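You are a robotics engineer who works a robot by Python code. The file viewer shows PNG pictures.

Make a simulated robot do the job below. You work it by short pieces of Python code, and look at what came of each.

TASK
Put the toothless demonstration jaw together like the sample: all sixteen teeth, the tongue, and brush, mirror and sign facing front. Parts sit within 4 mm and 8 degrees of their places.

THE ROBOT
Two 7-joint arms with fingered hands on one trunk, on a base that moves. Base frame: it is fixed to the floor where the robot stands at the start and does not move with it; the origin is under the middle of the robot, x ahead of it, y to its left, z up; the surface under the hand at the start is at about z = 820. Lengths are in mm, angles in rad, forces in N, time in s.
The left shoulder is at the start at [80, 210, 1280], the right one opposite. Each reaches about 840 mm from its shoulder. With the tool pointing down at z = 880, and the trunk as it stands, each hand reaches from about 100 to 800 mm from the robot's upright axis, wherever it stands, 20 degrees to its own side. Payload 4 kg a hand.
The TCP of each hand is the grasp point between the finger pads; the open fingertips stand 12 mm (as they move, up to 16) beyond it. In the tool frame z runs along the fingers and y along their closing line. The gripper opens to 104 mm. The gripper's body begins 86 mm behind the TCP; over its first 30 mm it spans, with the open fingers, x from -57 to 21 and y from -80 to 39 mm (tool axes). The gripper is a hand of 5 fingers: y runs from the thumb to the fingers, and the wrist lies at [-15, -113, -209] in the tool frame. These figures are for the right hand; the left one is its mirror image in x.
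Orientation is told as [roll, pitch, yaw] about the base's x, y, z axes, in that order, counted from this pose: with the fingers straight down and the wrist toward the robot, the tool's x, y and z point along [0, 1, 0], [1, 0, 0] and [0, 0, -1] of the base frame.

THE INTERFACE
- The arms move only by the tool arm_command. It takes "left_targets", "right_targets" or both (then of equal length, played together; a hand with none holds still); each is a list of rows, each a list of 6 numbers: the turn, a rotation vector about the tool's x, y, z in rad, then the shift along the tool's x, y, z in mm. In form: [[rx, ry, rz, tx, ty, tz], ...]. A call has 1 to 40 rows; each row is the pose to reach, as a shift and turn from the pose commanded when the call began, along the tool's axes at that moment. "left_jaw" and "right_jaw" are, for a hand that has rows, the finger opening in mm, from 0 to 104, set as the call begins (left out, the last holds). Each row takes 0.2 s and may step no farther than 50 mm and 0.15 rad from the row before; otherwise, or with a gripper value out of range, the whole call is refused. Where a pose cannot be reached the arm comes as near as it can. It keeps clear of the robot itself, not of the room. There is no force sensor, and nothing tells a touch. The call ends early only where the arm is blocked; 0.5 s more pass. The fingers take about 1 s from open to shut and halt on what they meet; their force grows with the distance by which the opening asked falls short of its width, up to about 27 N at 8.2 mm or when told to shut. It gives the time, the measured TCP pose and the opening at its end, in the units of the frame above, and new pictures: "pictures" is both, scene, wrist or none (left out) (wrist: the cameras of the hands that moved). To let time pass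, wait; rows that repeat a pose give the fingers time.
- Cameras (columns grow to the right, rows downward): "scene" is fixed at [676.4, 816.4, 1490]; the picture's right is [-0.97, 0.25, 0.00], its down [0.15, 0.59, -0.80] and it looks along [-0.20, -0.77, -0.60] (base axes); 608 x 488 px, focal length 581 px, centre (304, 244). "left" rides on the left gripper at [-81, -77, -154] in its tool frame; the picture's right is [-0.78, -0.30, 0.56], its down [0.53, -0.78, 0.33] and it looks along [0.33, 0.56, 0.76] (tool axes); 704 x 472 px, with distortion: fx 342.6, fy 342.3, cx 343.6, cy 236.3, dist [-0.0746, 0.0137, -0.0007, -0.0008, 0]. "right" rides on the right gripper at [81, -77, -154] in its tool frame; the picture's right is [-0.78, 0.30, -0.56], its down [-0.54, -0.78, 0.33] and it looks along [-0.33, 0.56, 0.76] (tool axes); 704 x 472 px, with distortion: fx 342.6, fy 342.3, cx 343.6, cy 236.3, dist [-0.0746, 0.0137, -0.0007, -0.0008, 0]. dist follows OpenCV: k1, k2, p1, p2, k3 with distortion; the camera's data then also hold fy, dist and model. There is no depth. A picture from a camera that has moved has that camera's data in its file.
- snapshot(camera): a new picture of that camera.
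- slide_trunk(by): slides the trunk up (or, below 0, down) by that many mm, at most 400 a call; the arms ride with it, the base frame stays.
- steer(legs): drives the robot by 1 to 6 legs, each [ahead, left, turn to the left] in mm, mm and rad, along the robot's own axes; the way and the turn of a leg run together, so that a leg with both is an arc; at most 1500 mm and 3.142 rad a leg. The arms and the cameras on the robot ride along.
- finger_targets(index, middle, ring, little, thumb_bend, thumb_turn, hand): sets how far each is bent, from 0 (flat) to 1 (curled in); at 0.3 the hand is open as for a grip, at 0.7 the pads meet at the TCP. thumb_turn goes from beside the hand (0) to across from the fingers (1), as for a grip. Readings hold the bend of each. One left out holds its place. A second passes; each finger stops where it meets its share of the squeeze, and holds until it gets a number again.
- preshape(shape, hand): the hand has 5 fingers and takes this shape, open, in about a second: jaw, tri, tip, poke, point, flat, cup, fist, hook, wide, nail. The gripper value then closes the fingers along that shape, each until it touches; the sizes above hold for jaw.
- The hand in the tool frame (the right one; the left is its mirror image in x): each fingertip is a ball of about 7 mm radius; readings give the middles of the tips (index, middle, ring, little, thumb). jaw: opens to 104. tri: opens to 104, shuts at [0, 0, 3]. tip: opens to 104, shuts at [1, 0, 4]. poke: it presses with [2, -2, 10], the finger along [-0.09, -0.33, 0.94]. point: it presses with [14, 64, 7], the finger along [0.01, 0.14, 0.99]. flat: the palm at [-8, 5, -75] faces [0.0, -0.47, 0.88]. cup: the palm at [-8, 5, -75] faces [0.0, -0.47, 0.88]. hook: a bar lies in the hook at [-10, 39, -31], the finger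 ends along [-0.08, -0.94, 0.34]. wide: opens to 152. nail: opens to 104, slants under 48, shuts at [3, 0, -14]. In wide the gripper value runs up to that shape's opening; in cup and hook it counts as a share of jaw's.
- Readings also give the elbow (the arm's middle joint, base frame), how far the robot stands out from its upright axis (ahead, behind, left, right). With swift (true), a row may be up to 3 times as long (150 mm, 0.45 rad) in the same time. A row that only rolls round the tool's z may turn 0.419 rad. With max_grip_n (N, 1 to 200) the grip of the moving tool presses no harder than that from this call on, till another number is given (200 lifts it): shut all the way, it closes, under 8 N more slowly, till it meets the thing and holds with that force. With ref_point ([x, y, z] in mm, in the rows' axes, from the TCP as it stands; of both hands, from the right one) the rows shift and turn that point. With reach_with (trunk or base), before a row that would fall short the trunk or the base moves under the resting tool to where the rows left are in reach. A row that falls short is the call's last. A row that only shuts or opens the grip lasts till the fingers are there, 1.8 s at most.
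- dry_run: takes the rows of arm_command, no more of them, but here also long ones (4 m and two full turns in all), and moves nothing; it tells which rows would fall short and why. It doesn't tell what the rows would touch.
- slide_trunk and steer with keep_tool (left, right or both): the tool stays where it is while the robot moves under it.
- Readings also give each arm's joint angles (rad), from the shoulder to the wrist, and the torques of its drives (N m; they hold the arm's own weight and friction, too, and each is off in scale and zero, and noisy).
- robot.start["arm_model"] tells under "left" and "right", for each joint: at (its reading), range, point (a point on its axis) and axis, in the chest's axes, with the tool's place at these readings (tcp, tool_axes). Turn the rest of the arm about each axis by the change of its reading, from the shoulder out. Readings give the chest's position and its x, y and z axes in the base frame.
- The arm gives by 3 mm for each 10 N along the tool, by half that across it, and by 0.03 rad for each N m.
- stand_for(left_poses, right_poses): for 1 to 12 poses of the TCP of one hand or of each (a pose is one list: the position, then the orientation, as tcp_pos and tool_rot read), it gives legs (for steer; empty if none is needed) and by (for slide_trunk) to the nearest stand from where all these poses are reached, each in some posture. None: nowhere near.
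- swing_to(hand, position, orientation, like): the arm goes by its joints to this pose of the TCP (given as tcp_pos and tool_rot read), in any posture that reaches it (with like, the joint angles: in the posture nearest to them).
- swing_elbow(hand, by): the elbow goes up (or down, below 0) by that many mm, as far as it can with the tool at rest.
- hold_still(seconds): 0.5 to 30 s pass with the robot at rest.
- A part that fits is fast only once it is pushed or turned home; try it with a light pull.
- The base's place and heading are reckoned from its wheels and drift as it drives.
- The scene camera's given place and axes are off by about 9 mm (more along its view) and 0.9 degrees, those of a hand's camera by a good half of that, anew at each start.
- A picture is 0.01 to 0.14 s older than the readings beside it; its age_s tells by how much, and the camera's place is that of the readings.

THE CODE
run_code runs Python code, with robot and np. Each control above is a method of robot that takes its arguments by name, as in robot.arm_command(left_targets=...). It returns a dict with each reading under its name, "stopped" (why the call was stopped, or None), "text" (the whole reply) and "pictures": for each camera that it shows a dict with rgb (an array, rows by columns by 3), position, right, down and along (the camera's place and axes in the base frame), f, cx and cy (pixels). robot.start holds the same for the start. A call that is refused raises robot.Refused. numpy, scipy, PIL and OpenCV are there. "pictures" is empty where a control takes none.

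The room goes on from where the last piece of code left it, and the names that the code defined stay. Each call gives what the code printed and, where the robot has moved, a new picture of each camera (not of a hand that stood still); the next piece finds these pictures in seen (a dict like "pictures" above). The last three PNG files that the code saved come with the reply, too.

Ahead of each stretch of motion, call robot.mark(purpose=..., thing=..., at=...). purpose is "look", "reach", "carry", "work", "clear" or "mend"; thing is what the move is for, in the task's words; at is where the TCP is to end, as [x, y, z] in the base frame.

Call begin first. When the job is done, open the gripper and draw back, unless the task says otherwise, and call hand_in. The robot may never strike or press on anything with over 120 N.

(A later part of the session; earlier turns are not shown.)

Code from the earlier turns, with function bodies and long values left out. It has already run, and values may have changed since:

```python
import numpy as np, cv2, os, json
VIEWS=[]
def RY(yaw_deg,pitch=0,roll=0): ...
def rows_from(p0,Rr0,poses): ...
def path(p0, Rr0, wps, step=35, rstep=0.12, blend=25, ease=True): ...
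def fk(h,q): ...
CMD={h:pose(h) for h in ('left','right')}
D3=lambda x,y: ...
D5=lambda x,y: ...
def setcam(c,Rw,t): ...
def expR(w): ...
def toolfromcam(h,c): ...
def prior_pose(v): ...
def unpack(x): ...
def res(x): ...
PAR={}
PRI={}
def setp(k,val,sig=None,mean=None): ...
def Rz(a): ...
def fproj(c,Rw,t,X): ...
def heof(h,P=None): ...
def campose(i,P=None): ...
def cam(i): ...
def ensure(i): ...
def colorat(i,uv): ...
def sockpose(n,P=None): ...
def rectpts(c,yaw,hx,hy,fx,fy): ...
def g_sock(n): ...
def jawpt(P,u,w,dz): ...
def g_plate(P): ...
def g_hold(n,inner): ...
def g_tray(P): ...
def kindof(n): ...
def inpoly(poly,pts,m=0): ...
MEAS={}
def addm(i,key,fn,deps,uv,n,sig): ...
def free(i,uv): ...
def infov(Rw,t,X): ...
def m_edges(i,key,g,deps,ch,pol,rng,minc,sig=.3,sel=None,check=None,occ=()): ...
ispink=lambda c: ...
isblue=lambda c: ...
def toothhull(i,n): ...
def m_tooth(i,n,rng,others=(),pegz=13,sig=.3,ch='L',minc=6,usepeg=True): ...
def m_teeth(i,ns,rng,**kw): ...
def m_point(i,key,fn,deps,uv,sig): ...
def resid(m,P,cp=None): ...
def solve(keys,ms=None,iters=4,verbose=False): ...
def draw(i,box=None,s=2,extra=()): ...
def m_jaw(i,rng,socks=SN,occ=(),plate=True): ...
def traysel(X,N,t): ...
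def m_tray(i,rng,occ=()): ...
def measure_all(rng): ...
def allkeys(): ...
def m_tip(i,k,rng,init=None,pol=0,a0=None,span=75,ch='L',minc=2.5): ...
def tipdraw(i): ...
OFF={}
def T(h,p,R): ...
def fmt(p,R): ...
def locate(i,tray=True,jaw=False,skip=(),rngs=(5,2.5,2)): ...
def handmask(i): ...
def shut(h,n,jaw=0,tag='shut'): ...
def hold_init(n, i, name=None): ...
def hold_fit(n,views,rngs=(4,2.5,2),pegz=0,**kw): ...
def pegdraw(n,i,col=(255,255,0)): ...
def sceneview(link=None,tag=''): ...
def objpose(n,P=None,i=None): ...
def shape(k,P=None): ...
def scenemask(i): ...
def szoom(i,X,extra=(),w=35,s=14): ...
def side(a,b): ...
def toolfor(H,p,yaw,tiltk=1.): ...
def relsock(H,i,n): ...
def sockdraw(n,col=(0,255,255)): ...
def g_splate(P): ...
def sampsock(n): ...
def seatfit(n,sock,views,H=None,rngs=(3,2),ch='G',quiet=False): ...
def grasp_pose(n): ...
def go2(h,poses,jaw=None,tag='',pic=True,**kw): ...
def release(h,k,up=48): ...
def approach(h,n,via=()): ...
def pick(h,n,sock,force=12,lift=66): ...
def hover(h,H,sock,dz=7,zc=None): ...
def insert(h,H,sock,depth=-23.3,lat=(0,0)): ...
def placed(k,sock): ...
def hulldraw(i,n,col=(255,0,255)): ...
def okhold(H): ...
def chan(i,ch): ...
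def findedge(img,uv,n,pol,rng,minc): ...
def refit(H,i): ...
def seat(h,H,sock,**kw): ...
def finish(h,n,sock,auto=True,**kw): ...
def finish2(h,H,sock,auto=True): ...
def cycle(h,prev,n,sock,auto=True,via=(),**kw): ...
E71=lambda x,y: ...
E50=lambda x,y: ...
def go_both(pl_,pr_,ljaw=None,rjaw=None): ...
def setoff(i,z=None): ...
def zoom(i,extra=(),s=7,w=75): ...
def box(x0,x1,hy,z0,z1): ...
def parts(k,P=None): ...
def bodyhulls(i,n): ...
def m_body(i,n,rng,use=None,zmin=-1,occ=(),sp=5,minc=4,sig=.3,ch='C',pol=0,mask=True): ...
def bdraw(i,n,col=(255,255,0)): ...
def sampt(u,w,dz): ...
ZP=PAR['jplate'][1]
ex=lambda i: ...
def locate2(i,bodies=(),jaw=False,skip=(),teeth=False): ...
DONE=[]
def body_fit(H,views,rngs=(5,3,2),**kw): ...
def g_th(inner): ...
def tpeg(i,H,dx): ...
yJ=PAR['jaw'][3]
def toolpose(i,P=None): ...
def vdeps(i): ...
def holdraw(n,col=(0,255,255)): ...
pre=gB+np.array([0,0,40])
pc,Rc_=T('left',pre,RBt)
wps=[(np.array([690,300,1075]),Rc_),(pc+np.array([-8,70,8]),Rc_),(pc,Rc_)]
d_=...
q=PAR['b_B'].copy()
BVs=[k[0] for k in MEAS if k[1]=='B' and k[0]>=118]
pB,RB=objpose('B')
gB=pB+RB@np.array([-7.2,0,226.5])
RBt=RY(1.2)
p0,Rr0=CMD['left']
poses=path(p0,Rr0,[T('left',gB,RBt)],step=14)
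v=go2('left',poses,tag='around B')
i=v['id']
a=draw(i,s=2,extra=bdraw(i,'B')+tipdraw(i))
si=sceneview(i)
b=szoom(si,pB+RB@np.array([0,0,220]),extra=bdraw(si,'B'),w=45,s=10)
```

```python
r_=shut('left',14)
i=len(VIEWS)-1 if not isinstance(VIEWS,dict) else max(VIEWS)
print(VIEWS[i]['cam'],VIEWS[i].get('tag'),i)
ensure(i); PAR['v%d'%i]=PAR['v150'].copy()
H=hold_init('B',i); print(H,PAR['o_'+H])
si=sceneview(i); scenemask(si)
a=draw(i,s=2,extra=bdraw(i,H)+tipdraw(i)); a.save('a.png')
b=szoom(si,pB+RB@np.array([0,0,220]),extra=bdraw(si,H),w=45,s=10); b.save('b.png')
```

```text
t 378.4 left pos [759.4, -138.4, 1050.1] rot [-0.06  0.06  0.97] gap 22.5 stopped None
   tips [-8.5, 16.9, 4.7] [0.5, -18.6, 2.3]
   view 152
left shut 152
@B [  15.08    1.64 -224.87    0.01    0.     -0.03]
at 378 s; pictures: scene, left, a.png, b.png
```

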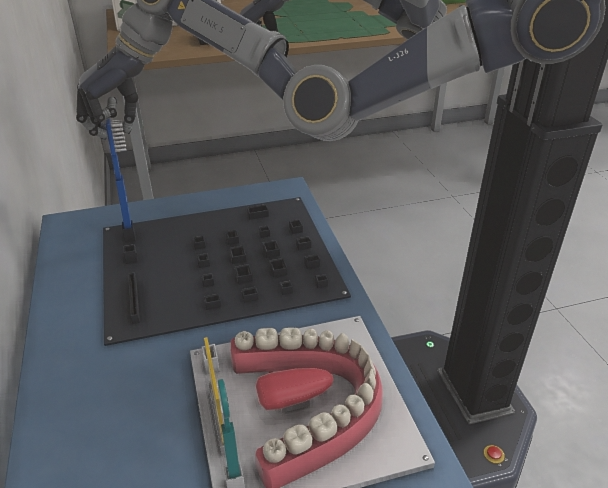

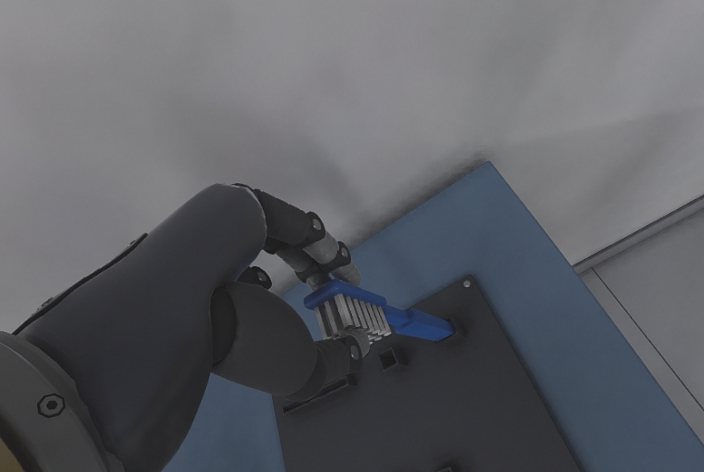

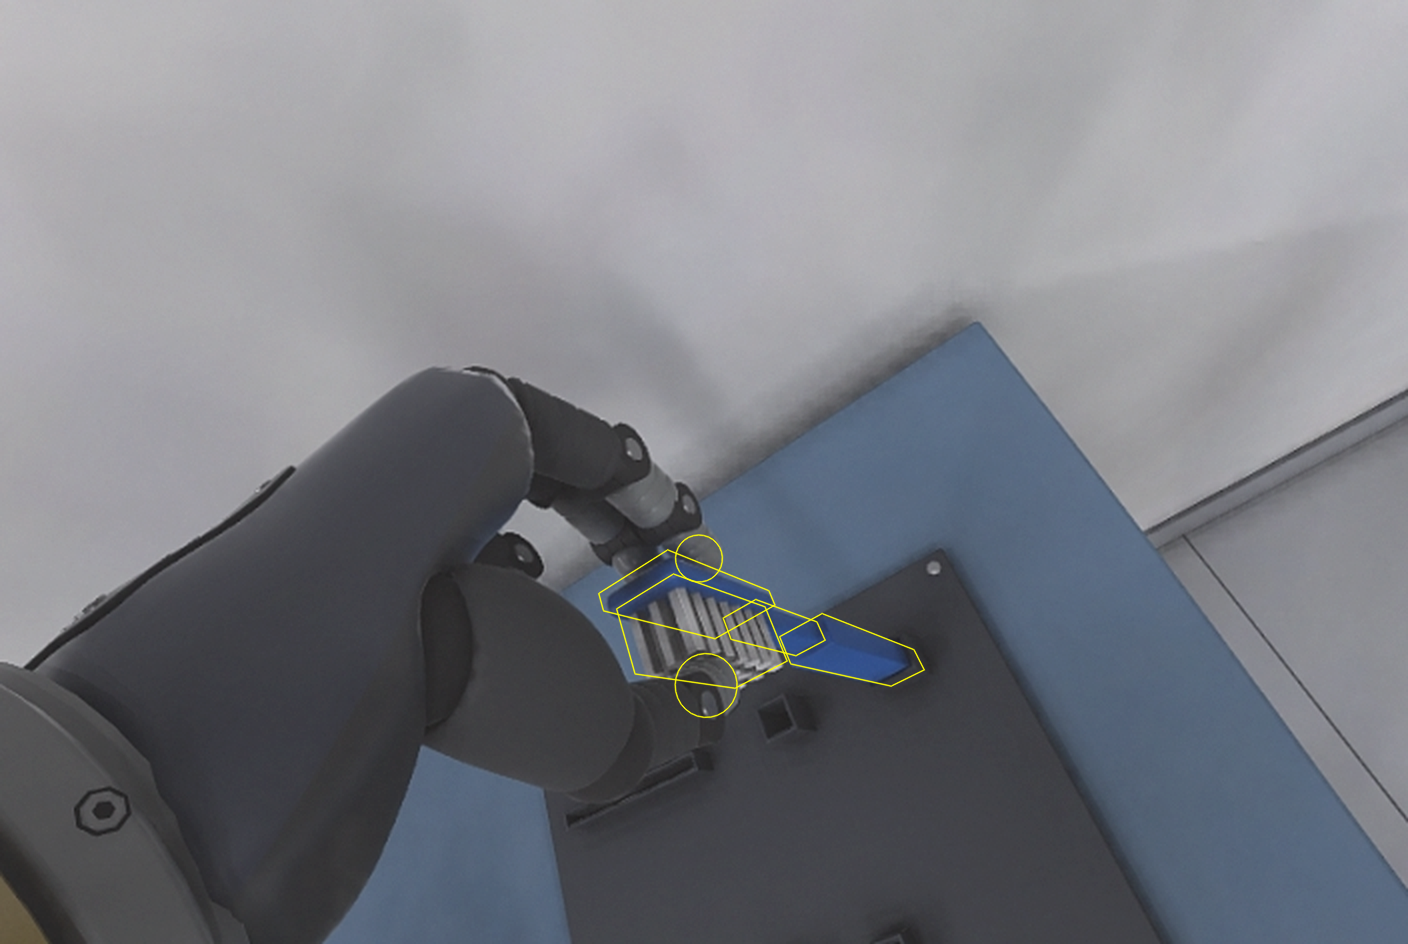

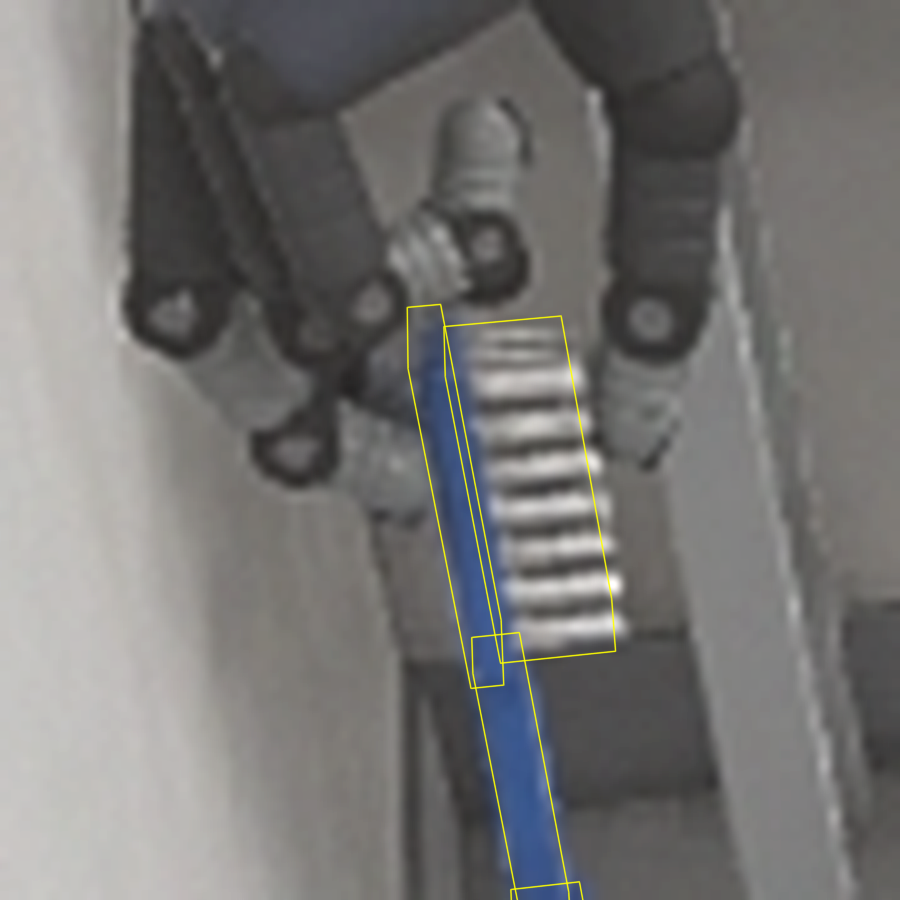

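```python
cB=jawpt(PAR,*PAR['h_brush'][:2],ZP); rim=PAR['h_brush'][2]-ZP
print(cB,rim)
robot.mark(purpose='carry',thing='brush',at=[float(x) for x in np.round(cB+np.array([-8,0,rim+7+225]))])
p0,Rr0=CMD['left']
poses=path(p0,Rr0,[(p0+np.array([-1.5,0,58]),Rr0)],step=12)
v=go2('left',poses,tag='lift B'); i=v['id']
ensure(i); locate2(i,skip=[H])
si=sceneview(i); scenemask(si)
old=PAR['o_'+H].copy(); setp('o_'+H,old,[8,5,.6,.06,.04,.06])
a=draw(i,s=2,extra=bdraw(i,H)); a.save('a.png')
pf,Rf=objpose(H,i=i)
b=szoom(si,pf+Rf@np.array([0,0,120]),extra=bdraw(si,H),w=70,s=7); b.save('b.png')
```

```text
[666.63 224.31 830.43] 30.395872713130803
t 380.4 left pos [759.4, -139.5, 1107.0] rot [-0.17  0.06  0.97] gap 21.0 stopped None
   rows 7 meas-cmd [-2.32  1.32 -1.8 ] [0.36 0.09 0.21]
view 154 tool [ 761.39 -137.27 1104.91] rpy [-0.21  0.04  1.02] N 24 med 0.28 sd [0.39 0.32 0.42] true-cmd [-0.33  3.55 -3.89] d [-0.15  2.29 -2.4  -0.66 -0.04  0.6 ]
at 380 s; pictures: scene, left, a.png, b.png
```

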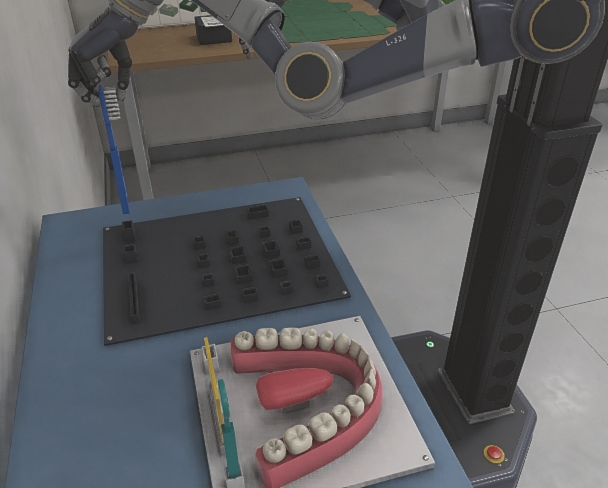

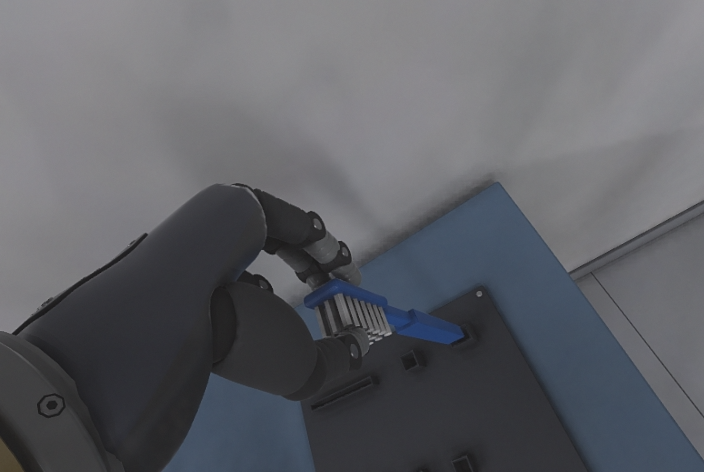

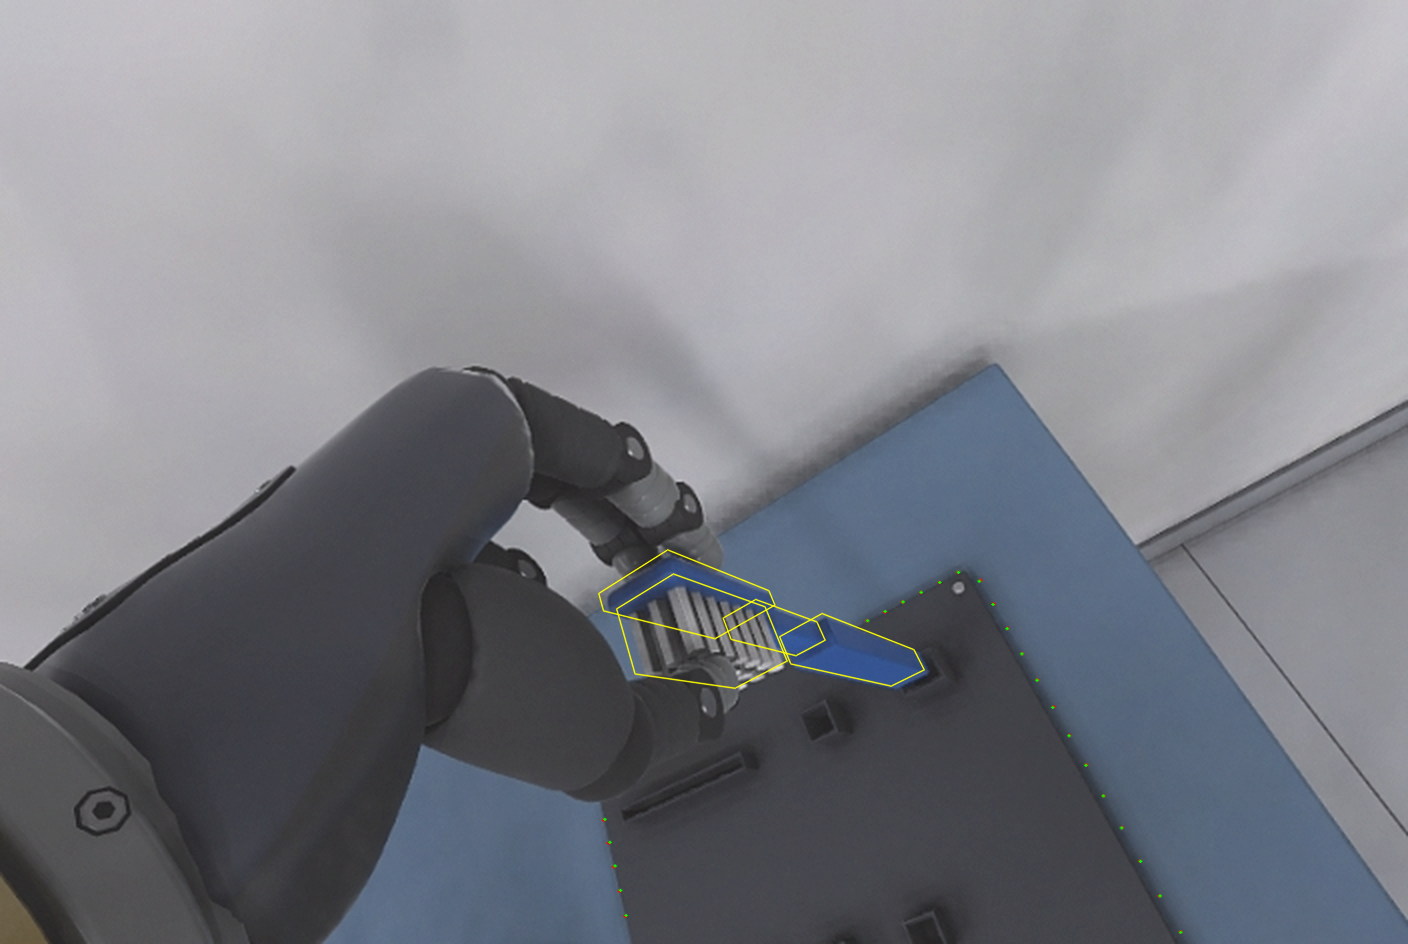

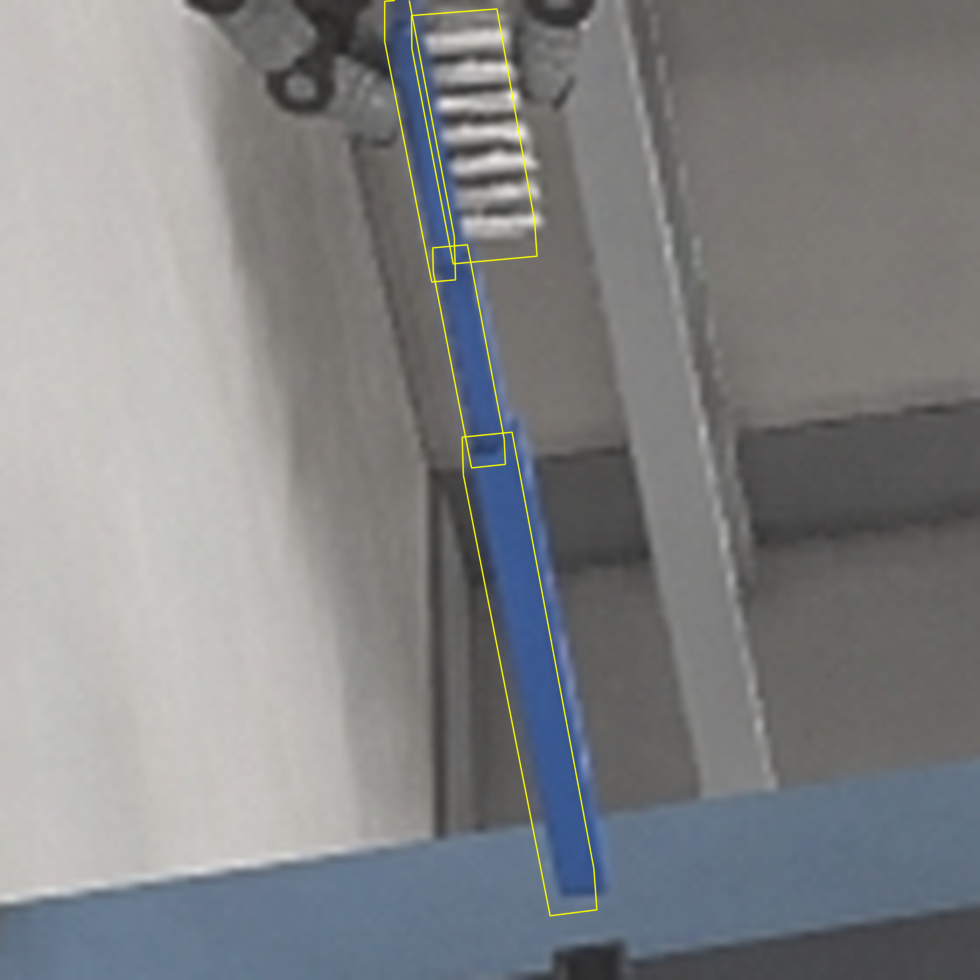

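```python
PAR['v154']=np.array([0.2,-1.2,-0.3,0.5,0.7,0])
for rng in (5,3,2):
    for j in (i,si): m_body(j,H,rng,sp=4,minc=6,use=[0,1,2])
    m_tray(i,2,[h[0] for h in bodyhulls(i,H) if h is not None])
    sd,med,N=solve(['o_'+H,'v%d'%i],[m for (j,k),m in MEAS.items() if j in (i,si) and not k.startswith('tip')],iters=2)
    q=PAR['o_'+H]; print(q[:3],np.degrees(q[3:]),PAR['v%d'%i],med,N)
a=draw(i,box=(280,250,500,375),s=6,extra=bdraw(i,H)); a.save('a.png')
pf,Rf=objpose(H,i=i)
b=szoom(si,pf+Rf@np.array([0,0,120]),extra=bdraw(si,H),w=70,s=7); b.save('b.png')
pt,Rt=toolfor(H,cB+np.array([0,0,rim+7]),yJ); print(fmt(pt,Rt),pf)
```

```text
[  12.28   -0.43 -225.12] [-1.07 -0.6  -1.33] [-0.47 -0.71 -0.01 -0.84  0.94  0.35] 0.1736637720775175 107
[  12.34   -0.4  -225.36] [-1.25 -0.58 -1.35] [-0.48 -0.68 -0.01 -0.8   0.97  0.08] 0.13702625120751963 105
[  12.34   -0.4  -225.36] [-1.26 -0.58 -1.35] [-0.48 -0.68 -0.02 -0.8   0.97  0.05] 0.1415040279684515 105
[ 659.7   222.1  1093.41] rpy [0.58 1.35 2.54] [ 773.04 -141.3   881.91]
at 380 s; pictures: a.png, b.png
```

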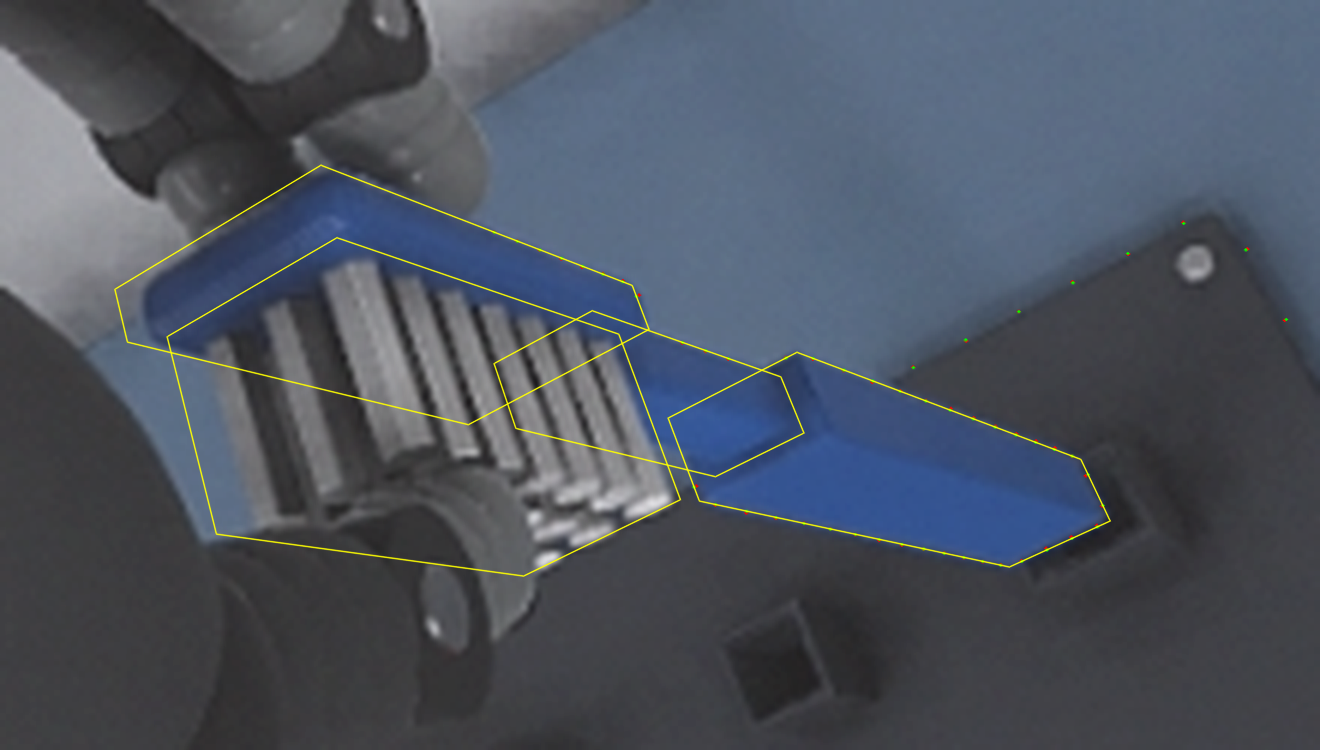

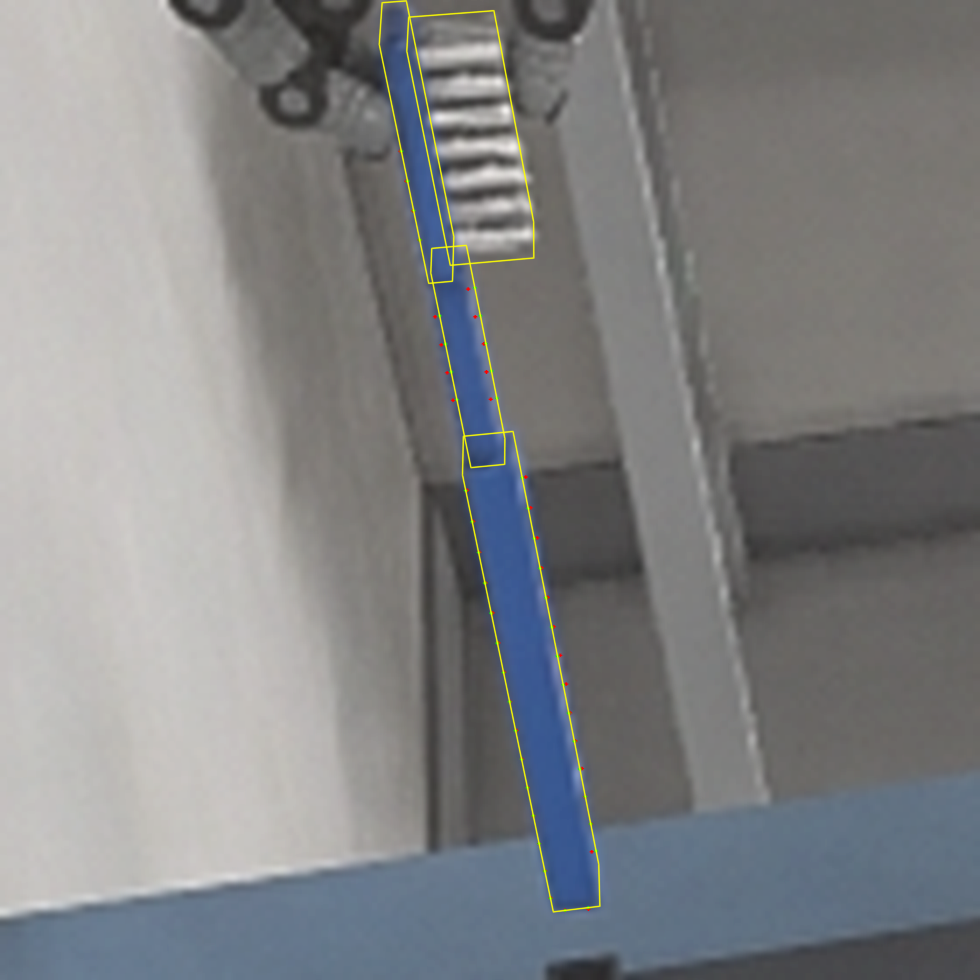

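```python
OFF['left']=(np.array([-3.5,0.6,0.6]),np.eye(3))
pc,Rc_=T('left',pt,Rt)
p0,Rr0=CMD['left']
wps=[(pc+np.array([8,-45,16]),Rc_),(pc+np.array([0,-6,9]),Rc_),(pc,Rc_)]
poses=path(p0,Rr0,wps,step=38,blend=15)
print(np.round([p for p,_ in poses],1))
d_=robot.dry_run(left_targets=rows_from(*CMD['left'],poses))['text']; print(d_)
if 'every row is in reach' in d_:
    v=go2('left',poses,tag='brush hover'); i=v['id']
    locate2(i,jaw=True,skip=[H])
    si=sceneview(i); scenemask(si)
    old=PAR['o_'+H].copy(); setp('o_'+H,old,[3,2,.5,.03,.03,.04])
    body_fit(H,[i,si],rngs=(4,3,2),sp=5,minc=6,use=[0,1,2])
    relsock(H,i,(cB,yJ))
    a=draw(i,s=2,extra=bdraw(i,H)+holdraw('brush')); a.save('a.png')
    b=szoom(si,cB+np.array([0,0,70]),extra=bdraw(si,H)+holdraw('brush'),w=45,s=10); b.save('b.png')
```

```text
[[ 758.9 -130.8 1108.8]
 [ 752.2 -107.5 1108.8]
 [ 742.7  -74.2 1108.8]
 [ 733.2  -40.8 1108.8]
 [ 723.7   -7.5 1108.8]
 [ 714.2   25.8 1108.8]
 [ 704.7   59.1 1108.8]
 [ 695.2   92.5 1108.8]
 [ 685.7  125.8 1108.8]
 [ 676.2  159.1 1108.8]
 [ 667.9  192.5 1105.9]
 [ 663.7  214.6 1099.7]
 [ 663.2  221.5 1092.8]]
every row is in reach
left fingertips at the last pose, as now bent (base frame): [[675.0, 214.0, 1089.0], [674.0, 232.0, 1089.0], [654.0, 247.0, 1160.0], [651.0, 258.0, 1165.0], [638.0, 222.0, 1091.0]]
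t 383.9 left pos [658.2, 223.9, 1094.0] rot [1.03 1.2  2.92] gap 21.0 stopped None
   rows 13 meas-cmd [-5.    2.4   1.19] [ 0.46 -0.12  0.37]
view 156 tool [ 661.03  221.98 1094.84] rpy [0.9  1.24 3.01] N 82 med 0.13 sd [0.32 0.23 0.29] true-cmd [-2.16  0.47  2.03] d [ 0.45 -0.83  0.72 -2.25 -0.03  0.06]
@B foot [  12.62    0.19 -226.74] yaw,tiltx,tilty [ 1.2  -0.52 -1.28] sd [0.11 0.15 0.27] [0.39 0.06 0.06] N 73 med 0.15
  peg foot vs socket (across, along, up) [ 1.96  1.77 37.48] tilt/yaw [ 0.38 -0.04  2.92]
at 384 s; pictures: scene, left, a.png, b.png
```

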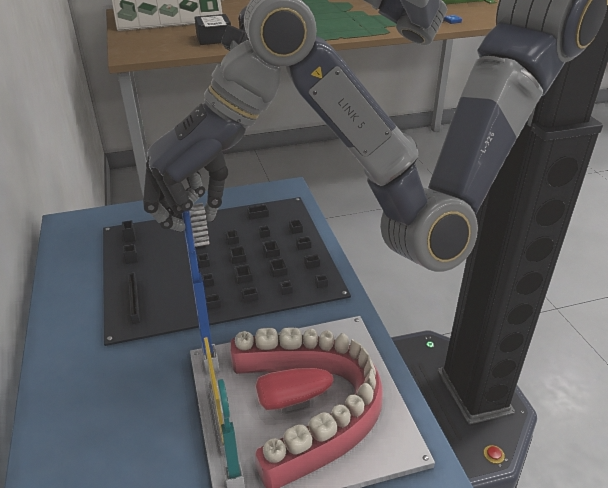

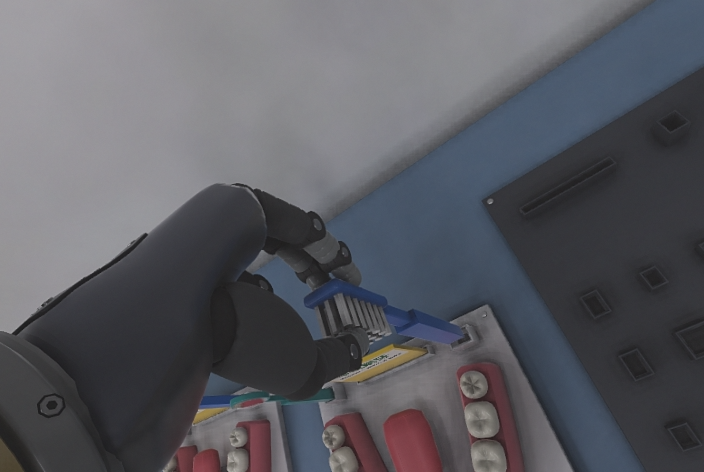

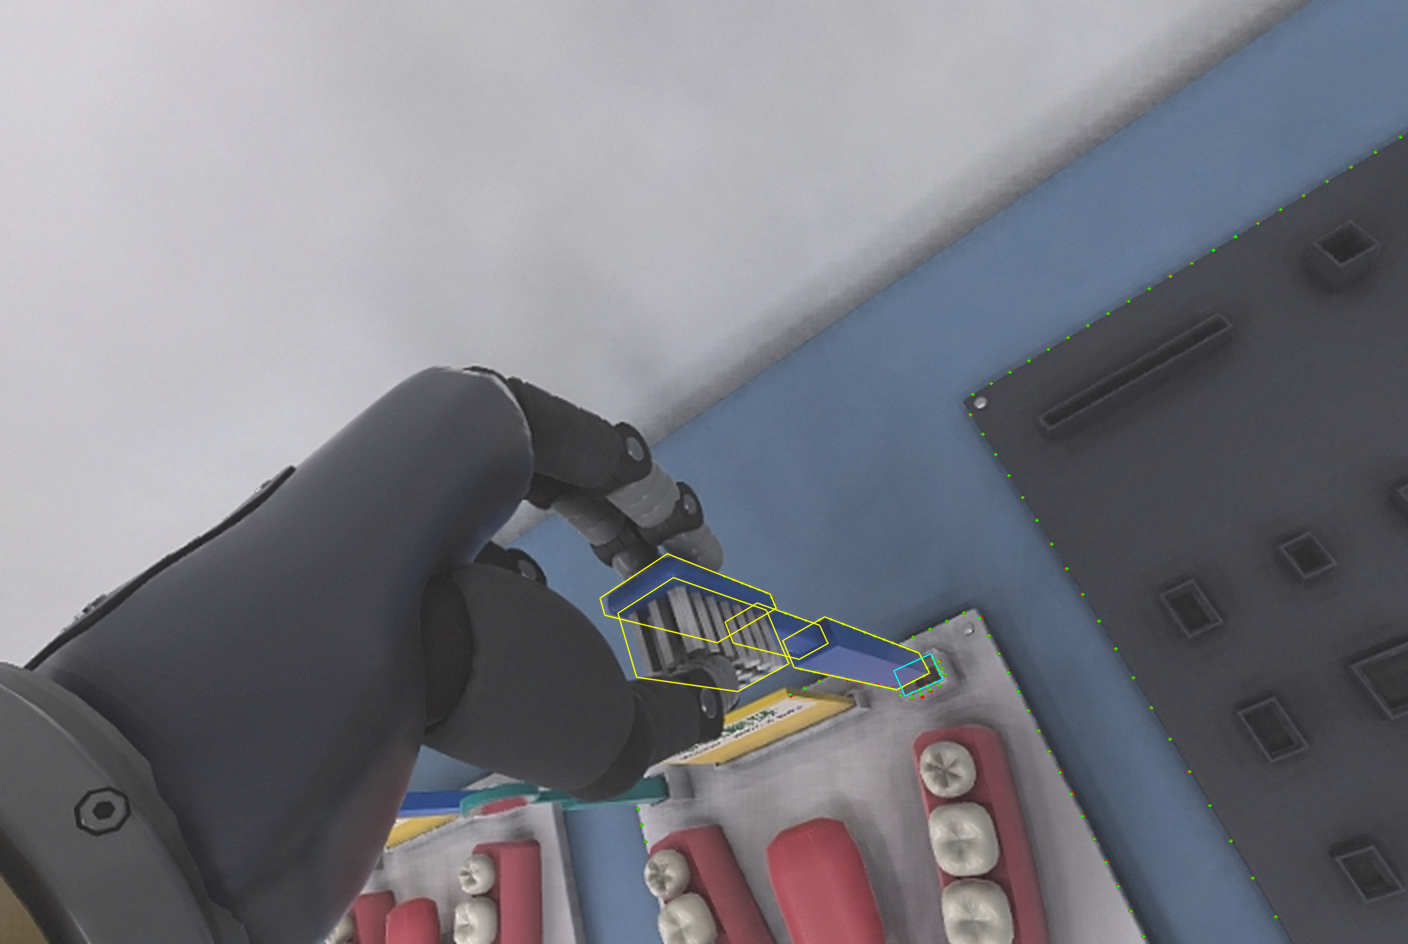

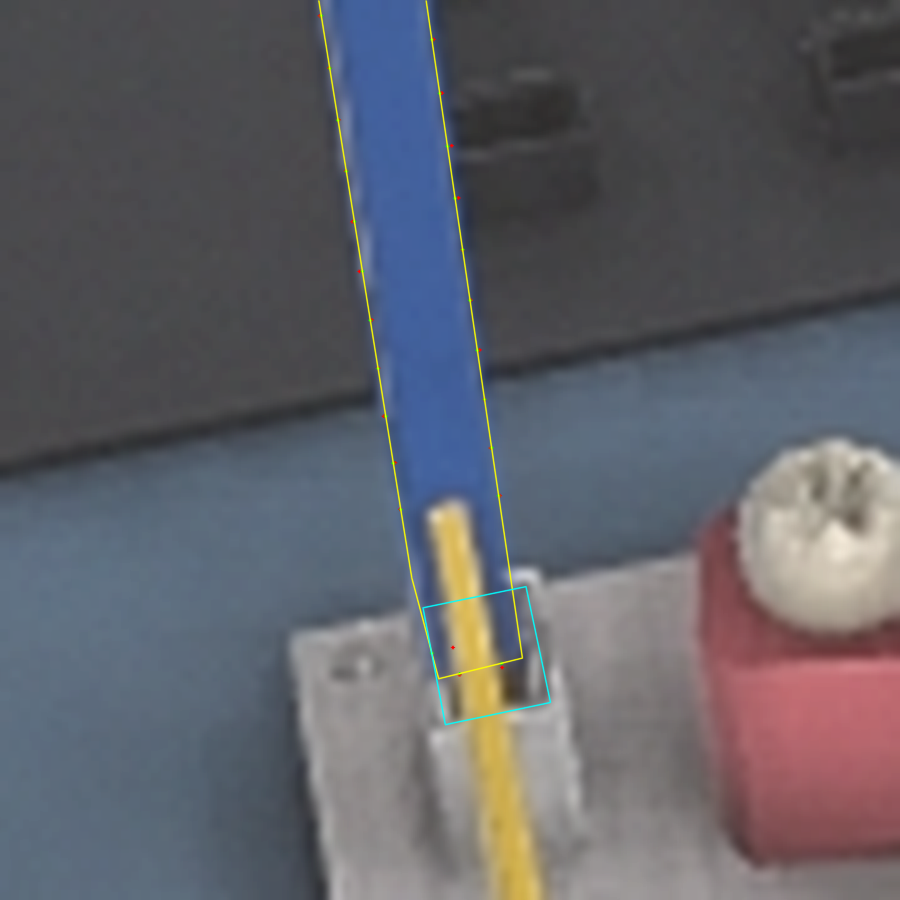

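```python
setoff(i)
q=PAR['o_'+H].copy(); q[3]=np.radians(0.5); PAR['o_'+H]=q
pt1,Rt=toolfor(H,cB+np.array([0,0.3,rim+2]),yJ,tiltk=1.0)
p0,Rr0=CMD['left']
poses=path(p0,Rr0,[T('left',pt1,Rt)],step=2.5,ease=False)
print(fmt(p0,Rr0),fmt(*poses[-1]))
v=go2('left',poses,tag='brush rim'); i=v['id']
locate2(i,jaw=True,skip=[H])
si=sceneview(i); scenemask(si)
old=PAR['o_'+H].copy(); setp('o_'+H,old,[2,1.5,.4,.03,.03,.04])
body_fit(H,[i,si],rngs=(4,3,2),sp=5,minc=6,use=[0,1,2])
relsock(H,i,(cB,yJ))
a=draw(i,box=(380,290,500,370),s=10,extra=bdraw(i,H)+holdraw('brush')); a.save('a.png')
b=szoom(si,cB+np.array([0,0,50]),extra=bdraw(si,H)+holdraw('brush'),w=30,s=14); b.save('b.png')
```

```text
[ 663.2   221.5  1092.81] rpy [0.58 1.35 2.54] [ 661.27  221.77 1087.75] rpy [0.2  1.38 0.31]
t 384.8 left pos [656.2, 222.3, 1088.3] rot [0.69 1.49 0.92] gap 21.0 stopped None
   rows 3 meas-cmd [-5.07  0.53  0.55] [0.49 0.11 0.6 ]
view 158 tool [ 658.68  221.04 1089.21] rpy [0.53 1.58 0.89] N 75 med 0.14 sd [0.34 0.23 0.3 ] true-cmd [-2.6  -0.73  1.46] d [-0.43 -0.75  0.66 -2.87  1.81 -1.24]
@B foot [  12.77    0.45 -227.23] yaw,tiltx,tilty [ 1.18 -0.54 -1.22] sd [0.1  0.15 0.29] [0.38 0.07 0.06] N 76 med 0.19
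  peg foot vs socket (across, along, up) [-1.47 -0.57 31.31] tilt/yaw [-0.    0.36  0.79]
at 385 s; pictures: scene, left, a.png, b.png
```

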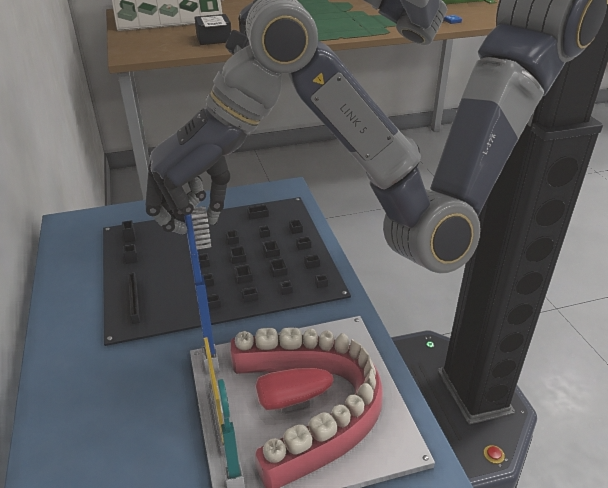

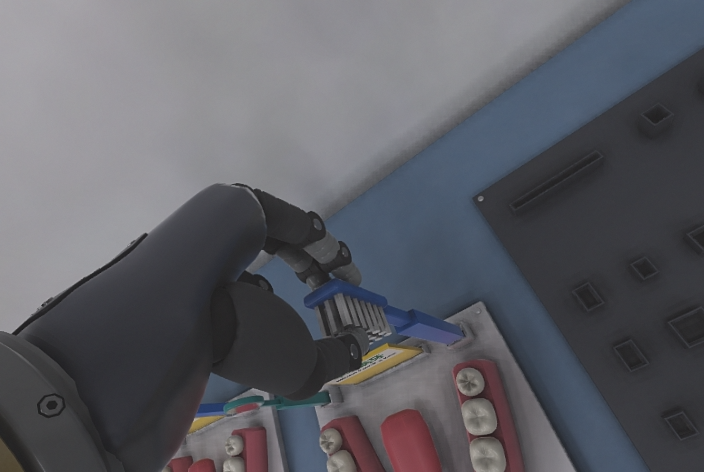

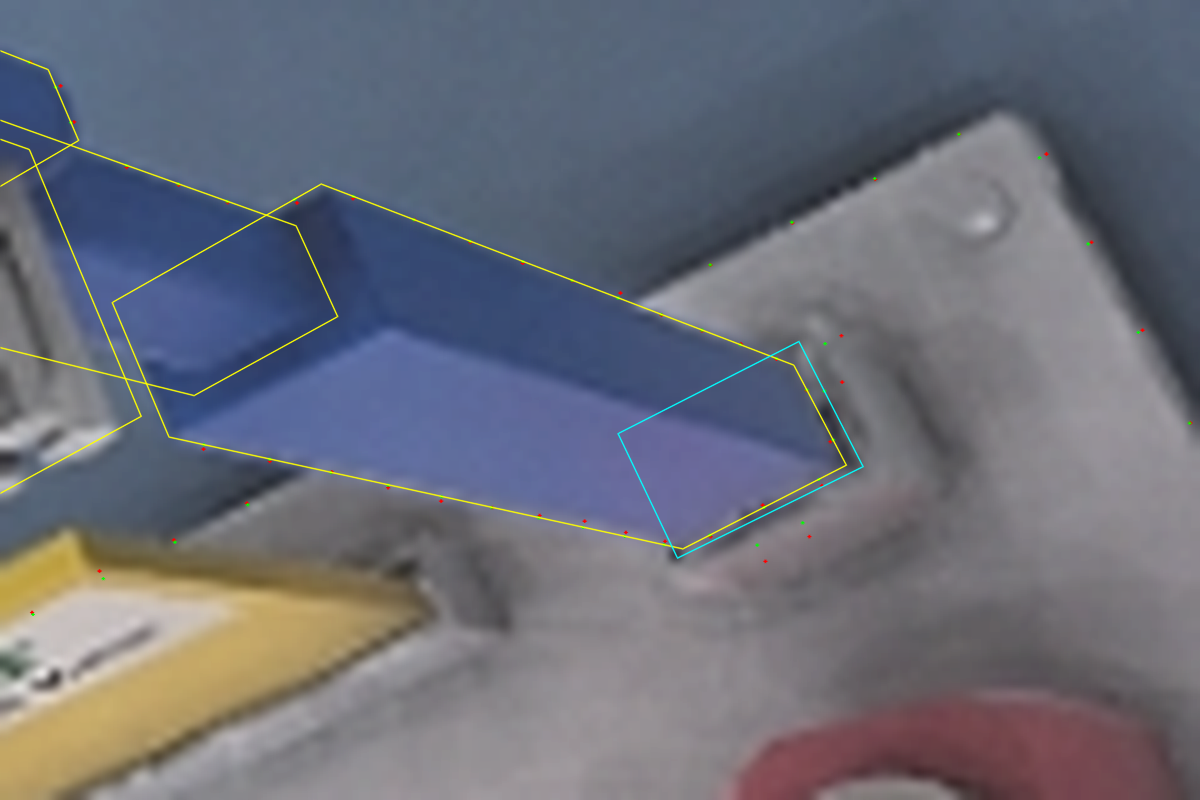

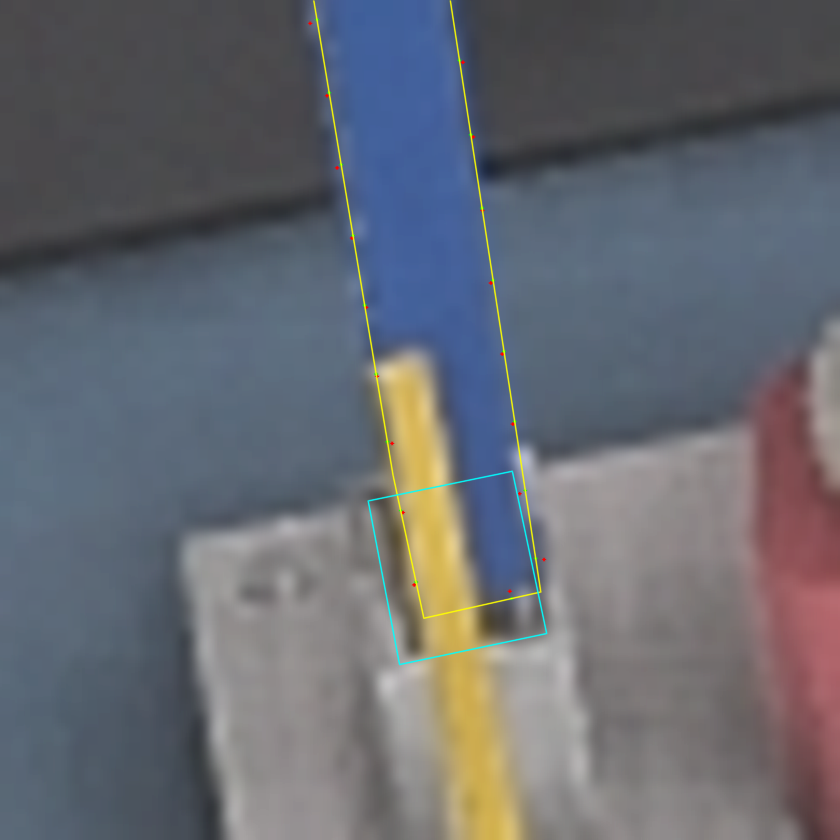

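```python
p0,Rr0=CMD['left']
poses=[(p0+np.array([1.4,0.4,-1.0]),Rr0),(p0+np.array([1.4,0.4,-3.5]),Rr0),(p0+np.array([1.4,0.4,-6.5]),Rr0),(p0+np.array([1.4,0.4,-9.5]),Rr0)]
v=go2('left',poses,tag='brush enter'); i=v['id']
locate2(i,jaw=True,skip=[H])
si=sceneview(i); scenemask(si)
old=PAR['o_'+H].copy(); setp('o_'+H,old,[2,1.5,.6,.03,.03,.04])
body_fit(H,[i,si],rngs=(4,3,2),sp=5,minc=6,use=[0,1,2],zmin=14)
relsock(H,i,(cB,yJ))
a=draw(i,box=(290,260,500,380),s=6,extra=bdraw(i,H)+holdraw('brush')); a.save('a.png')
b=szoom(si,cB+np.array([0,0,50]),extra=bdraw(si,H)+holdraw('brush'),w=30,s=14); b.save('b.png')
```

```text
t 386.1 left pos [656.9, 223.7, 1078.4] rot [0.74 1.6  0.92] gap 19.6 stopped None
   rows 4 meas-cmd [-5.77  1.53  0.15] [0.54 0.23 0.6 ]
view 160 tool [ 659.06  222.51 1079.57] rpy [0.53 1.62 0.94] N 76 med 0.20 sd [0.33 0.22 0.3 ] true-cmd [-3.62  0.35  1.32] d [-0.49  0.03  1.04 -3.15  0.86 -0.8 ]
@B foot [  13.98   -0.04 -228.32] yaw,tiltx,tilty [ 1.38 -0.79 -1.5 ] sd [0.17 0.26 0.41] [0.42 0.1  0.08] N 62 med 0.20
  peg foot vs socket (across, along, up) [-0.1   0.44 20.53] tilt/yaw [-0.26  0.13  1.05]
at 386 s; pictures: scene, left, a.png, b.png
```

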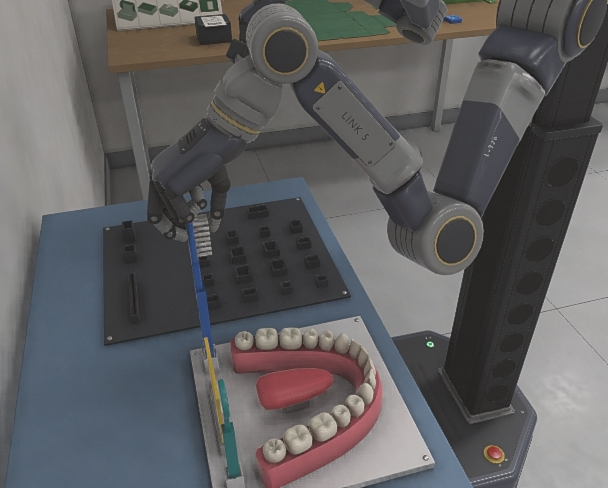

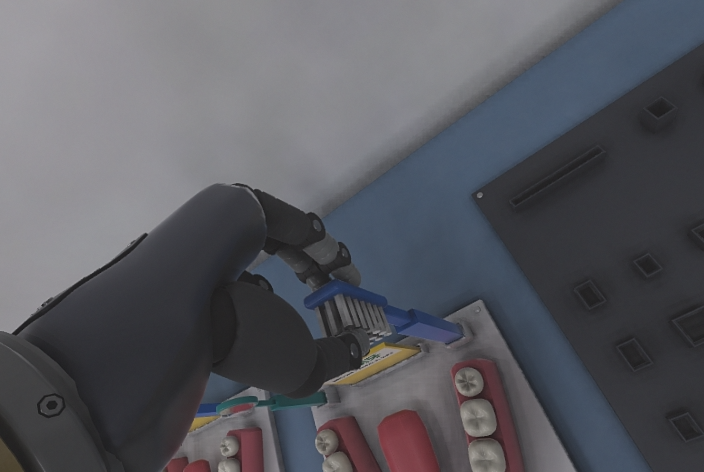

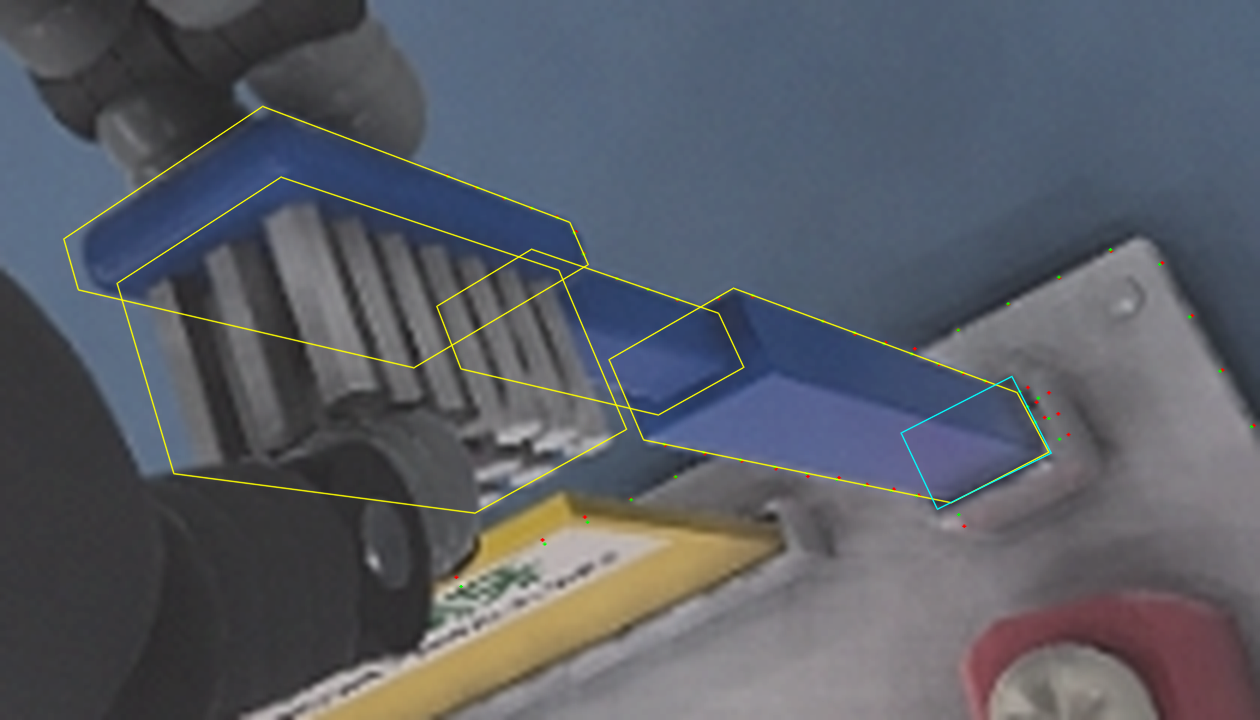

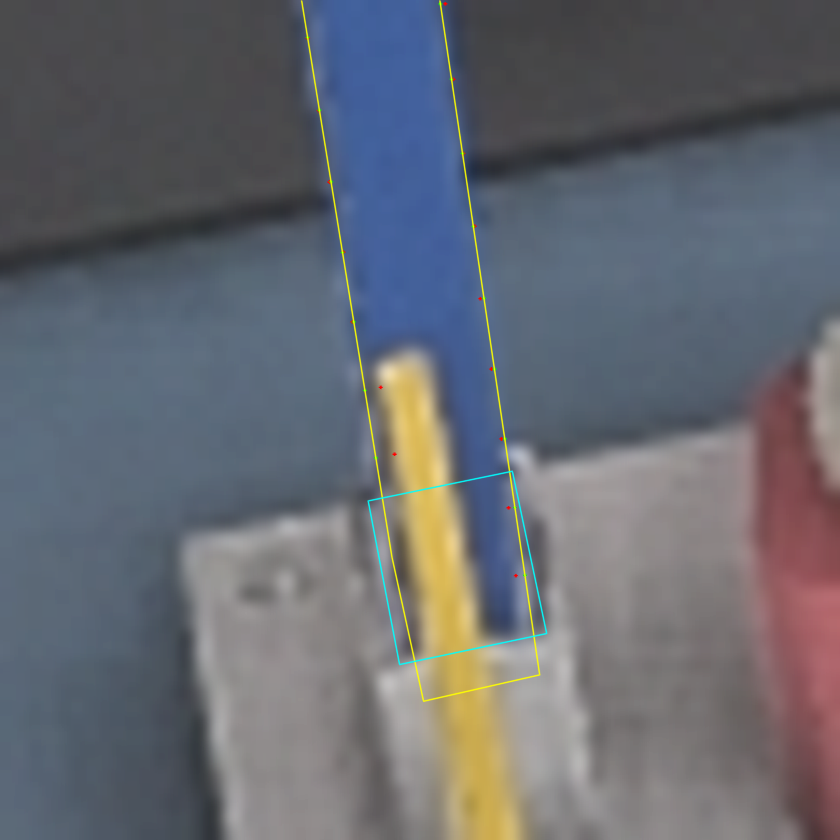

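```python
p0,Rr0=CMD['left']
pe=p0+np.array([0.3,-0.2,-23.0])
robot.mark(purpose='work',thing='brush',at=[float(x) for x in np.round(pe+np.array([-3.6,0.3,1.3]))])
poses=path(p0,Rr0,[(pe,Rr0)],step=5)
v=go2('left',poses,tag='brush home'); i=v['id']
DONE.append('brush')
locate2(i,jaw=True,skip=[H])
si=sceneview(i); scenemask(si)
old=PAR['o_'+H].copy(); setp('o_'+H,old,[2,1.5,1.5,.03,.03,.04])
body_fit(H,[i,si],rngs=(4,3,2),sp=5,minc=6,use=[0,1,2],zmin=38)
relsock(H,i,(cB,yJ))
a=draw(i,box=(290,260,500,380),s=6,extra=bdraw(i,H)+holdraw('brush')); a.save('a.png')
b=szoom(si,cB+np.array([0,0,130]),extra=bdraw(si,H)+holdraw('brush'),w=75,s=6); b.save('b.png')
```

```text
t 387.7 left pos [657.5, 223.8, 1054.8] rot [0.74 1.6  1.03] gap 19.6 stopped None
   rows 7 meas-cmd [-5.47  1.83 -0.45] [0.54 0.23 0.71]
view 162 tool [ 660.1   221.64 1056.94] rpy [0.59 1.63 0.97] N 66 med 0.09 sd [0.31 0.19 0.28] true-cmd [-2.88 -0.33  1.69] d [ 0.06 -0.59  1.39 -2.28 -0.23 -1.13]
@B foot [  12.88    0.07 -228.71] yaw,tiltx,tilty [ 1.59 -0.77 -1.23] sd [0.22 0.32 0.5 ] [0.46 0.12 0.1 ] N 53 med 0.18
  peg foot vs socket (across, along, up) [-0.18 -0.13 -2.46] tilt/yaw [-0.18  0.4   1.28]
at 388 s; pictures: scene, left, a.png, b.png
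```

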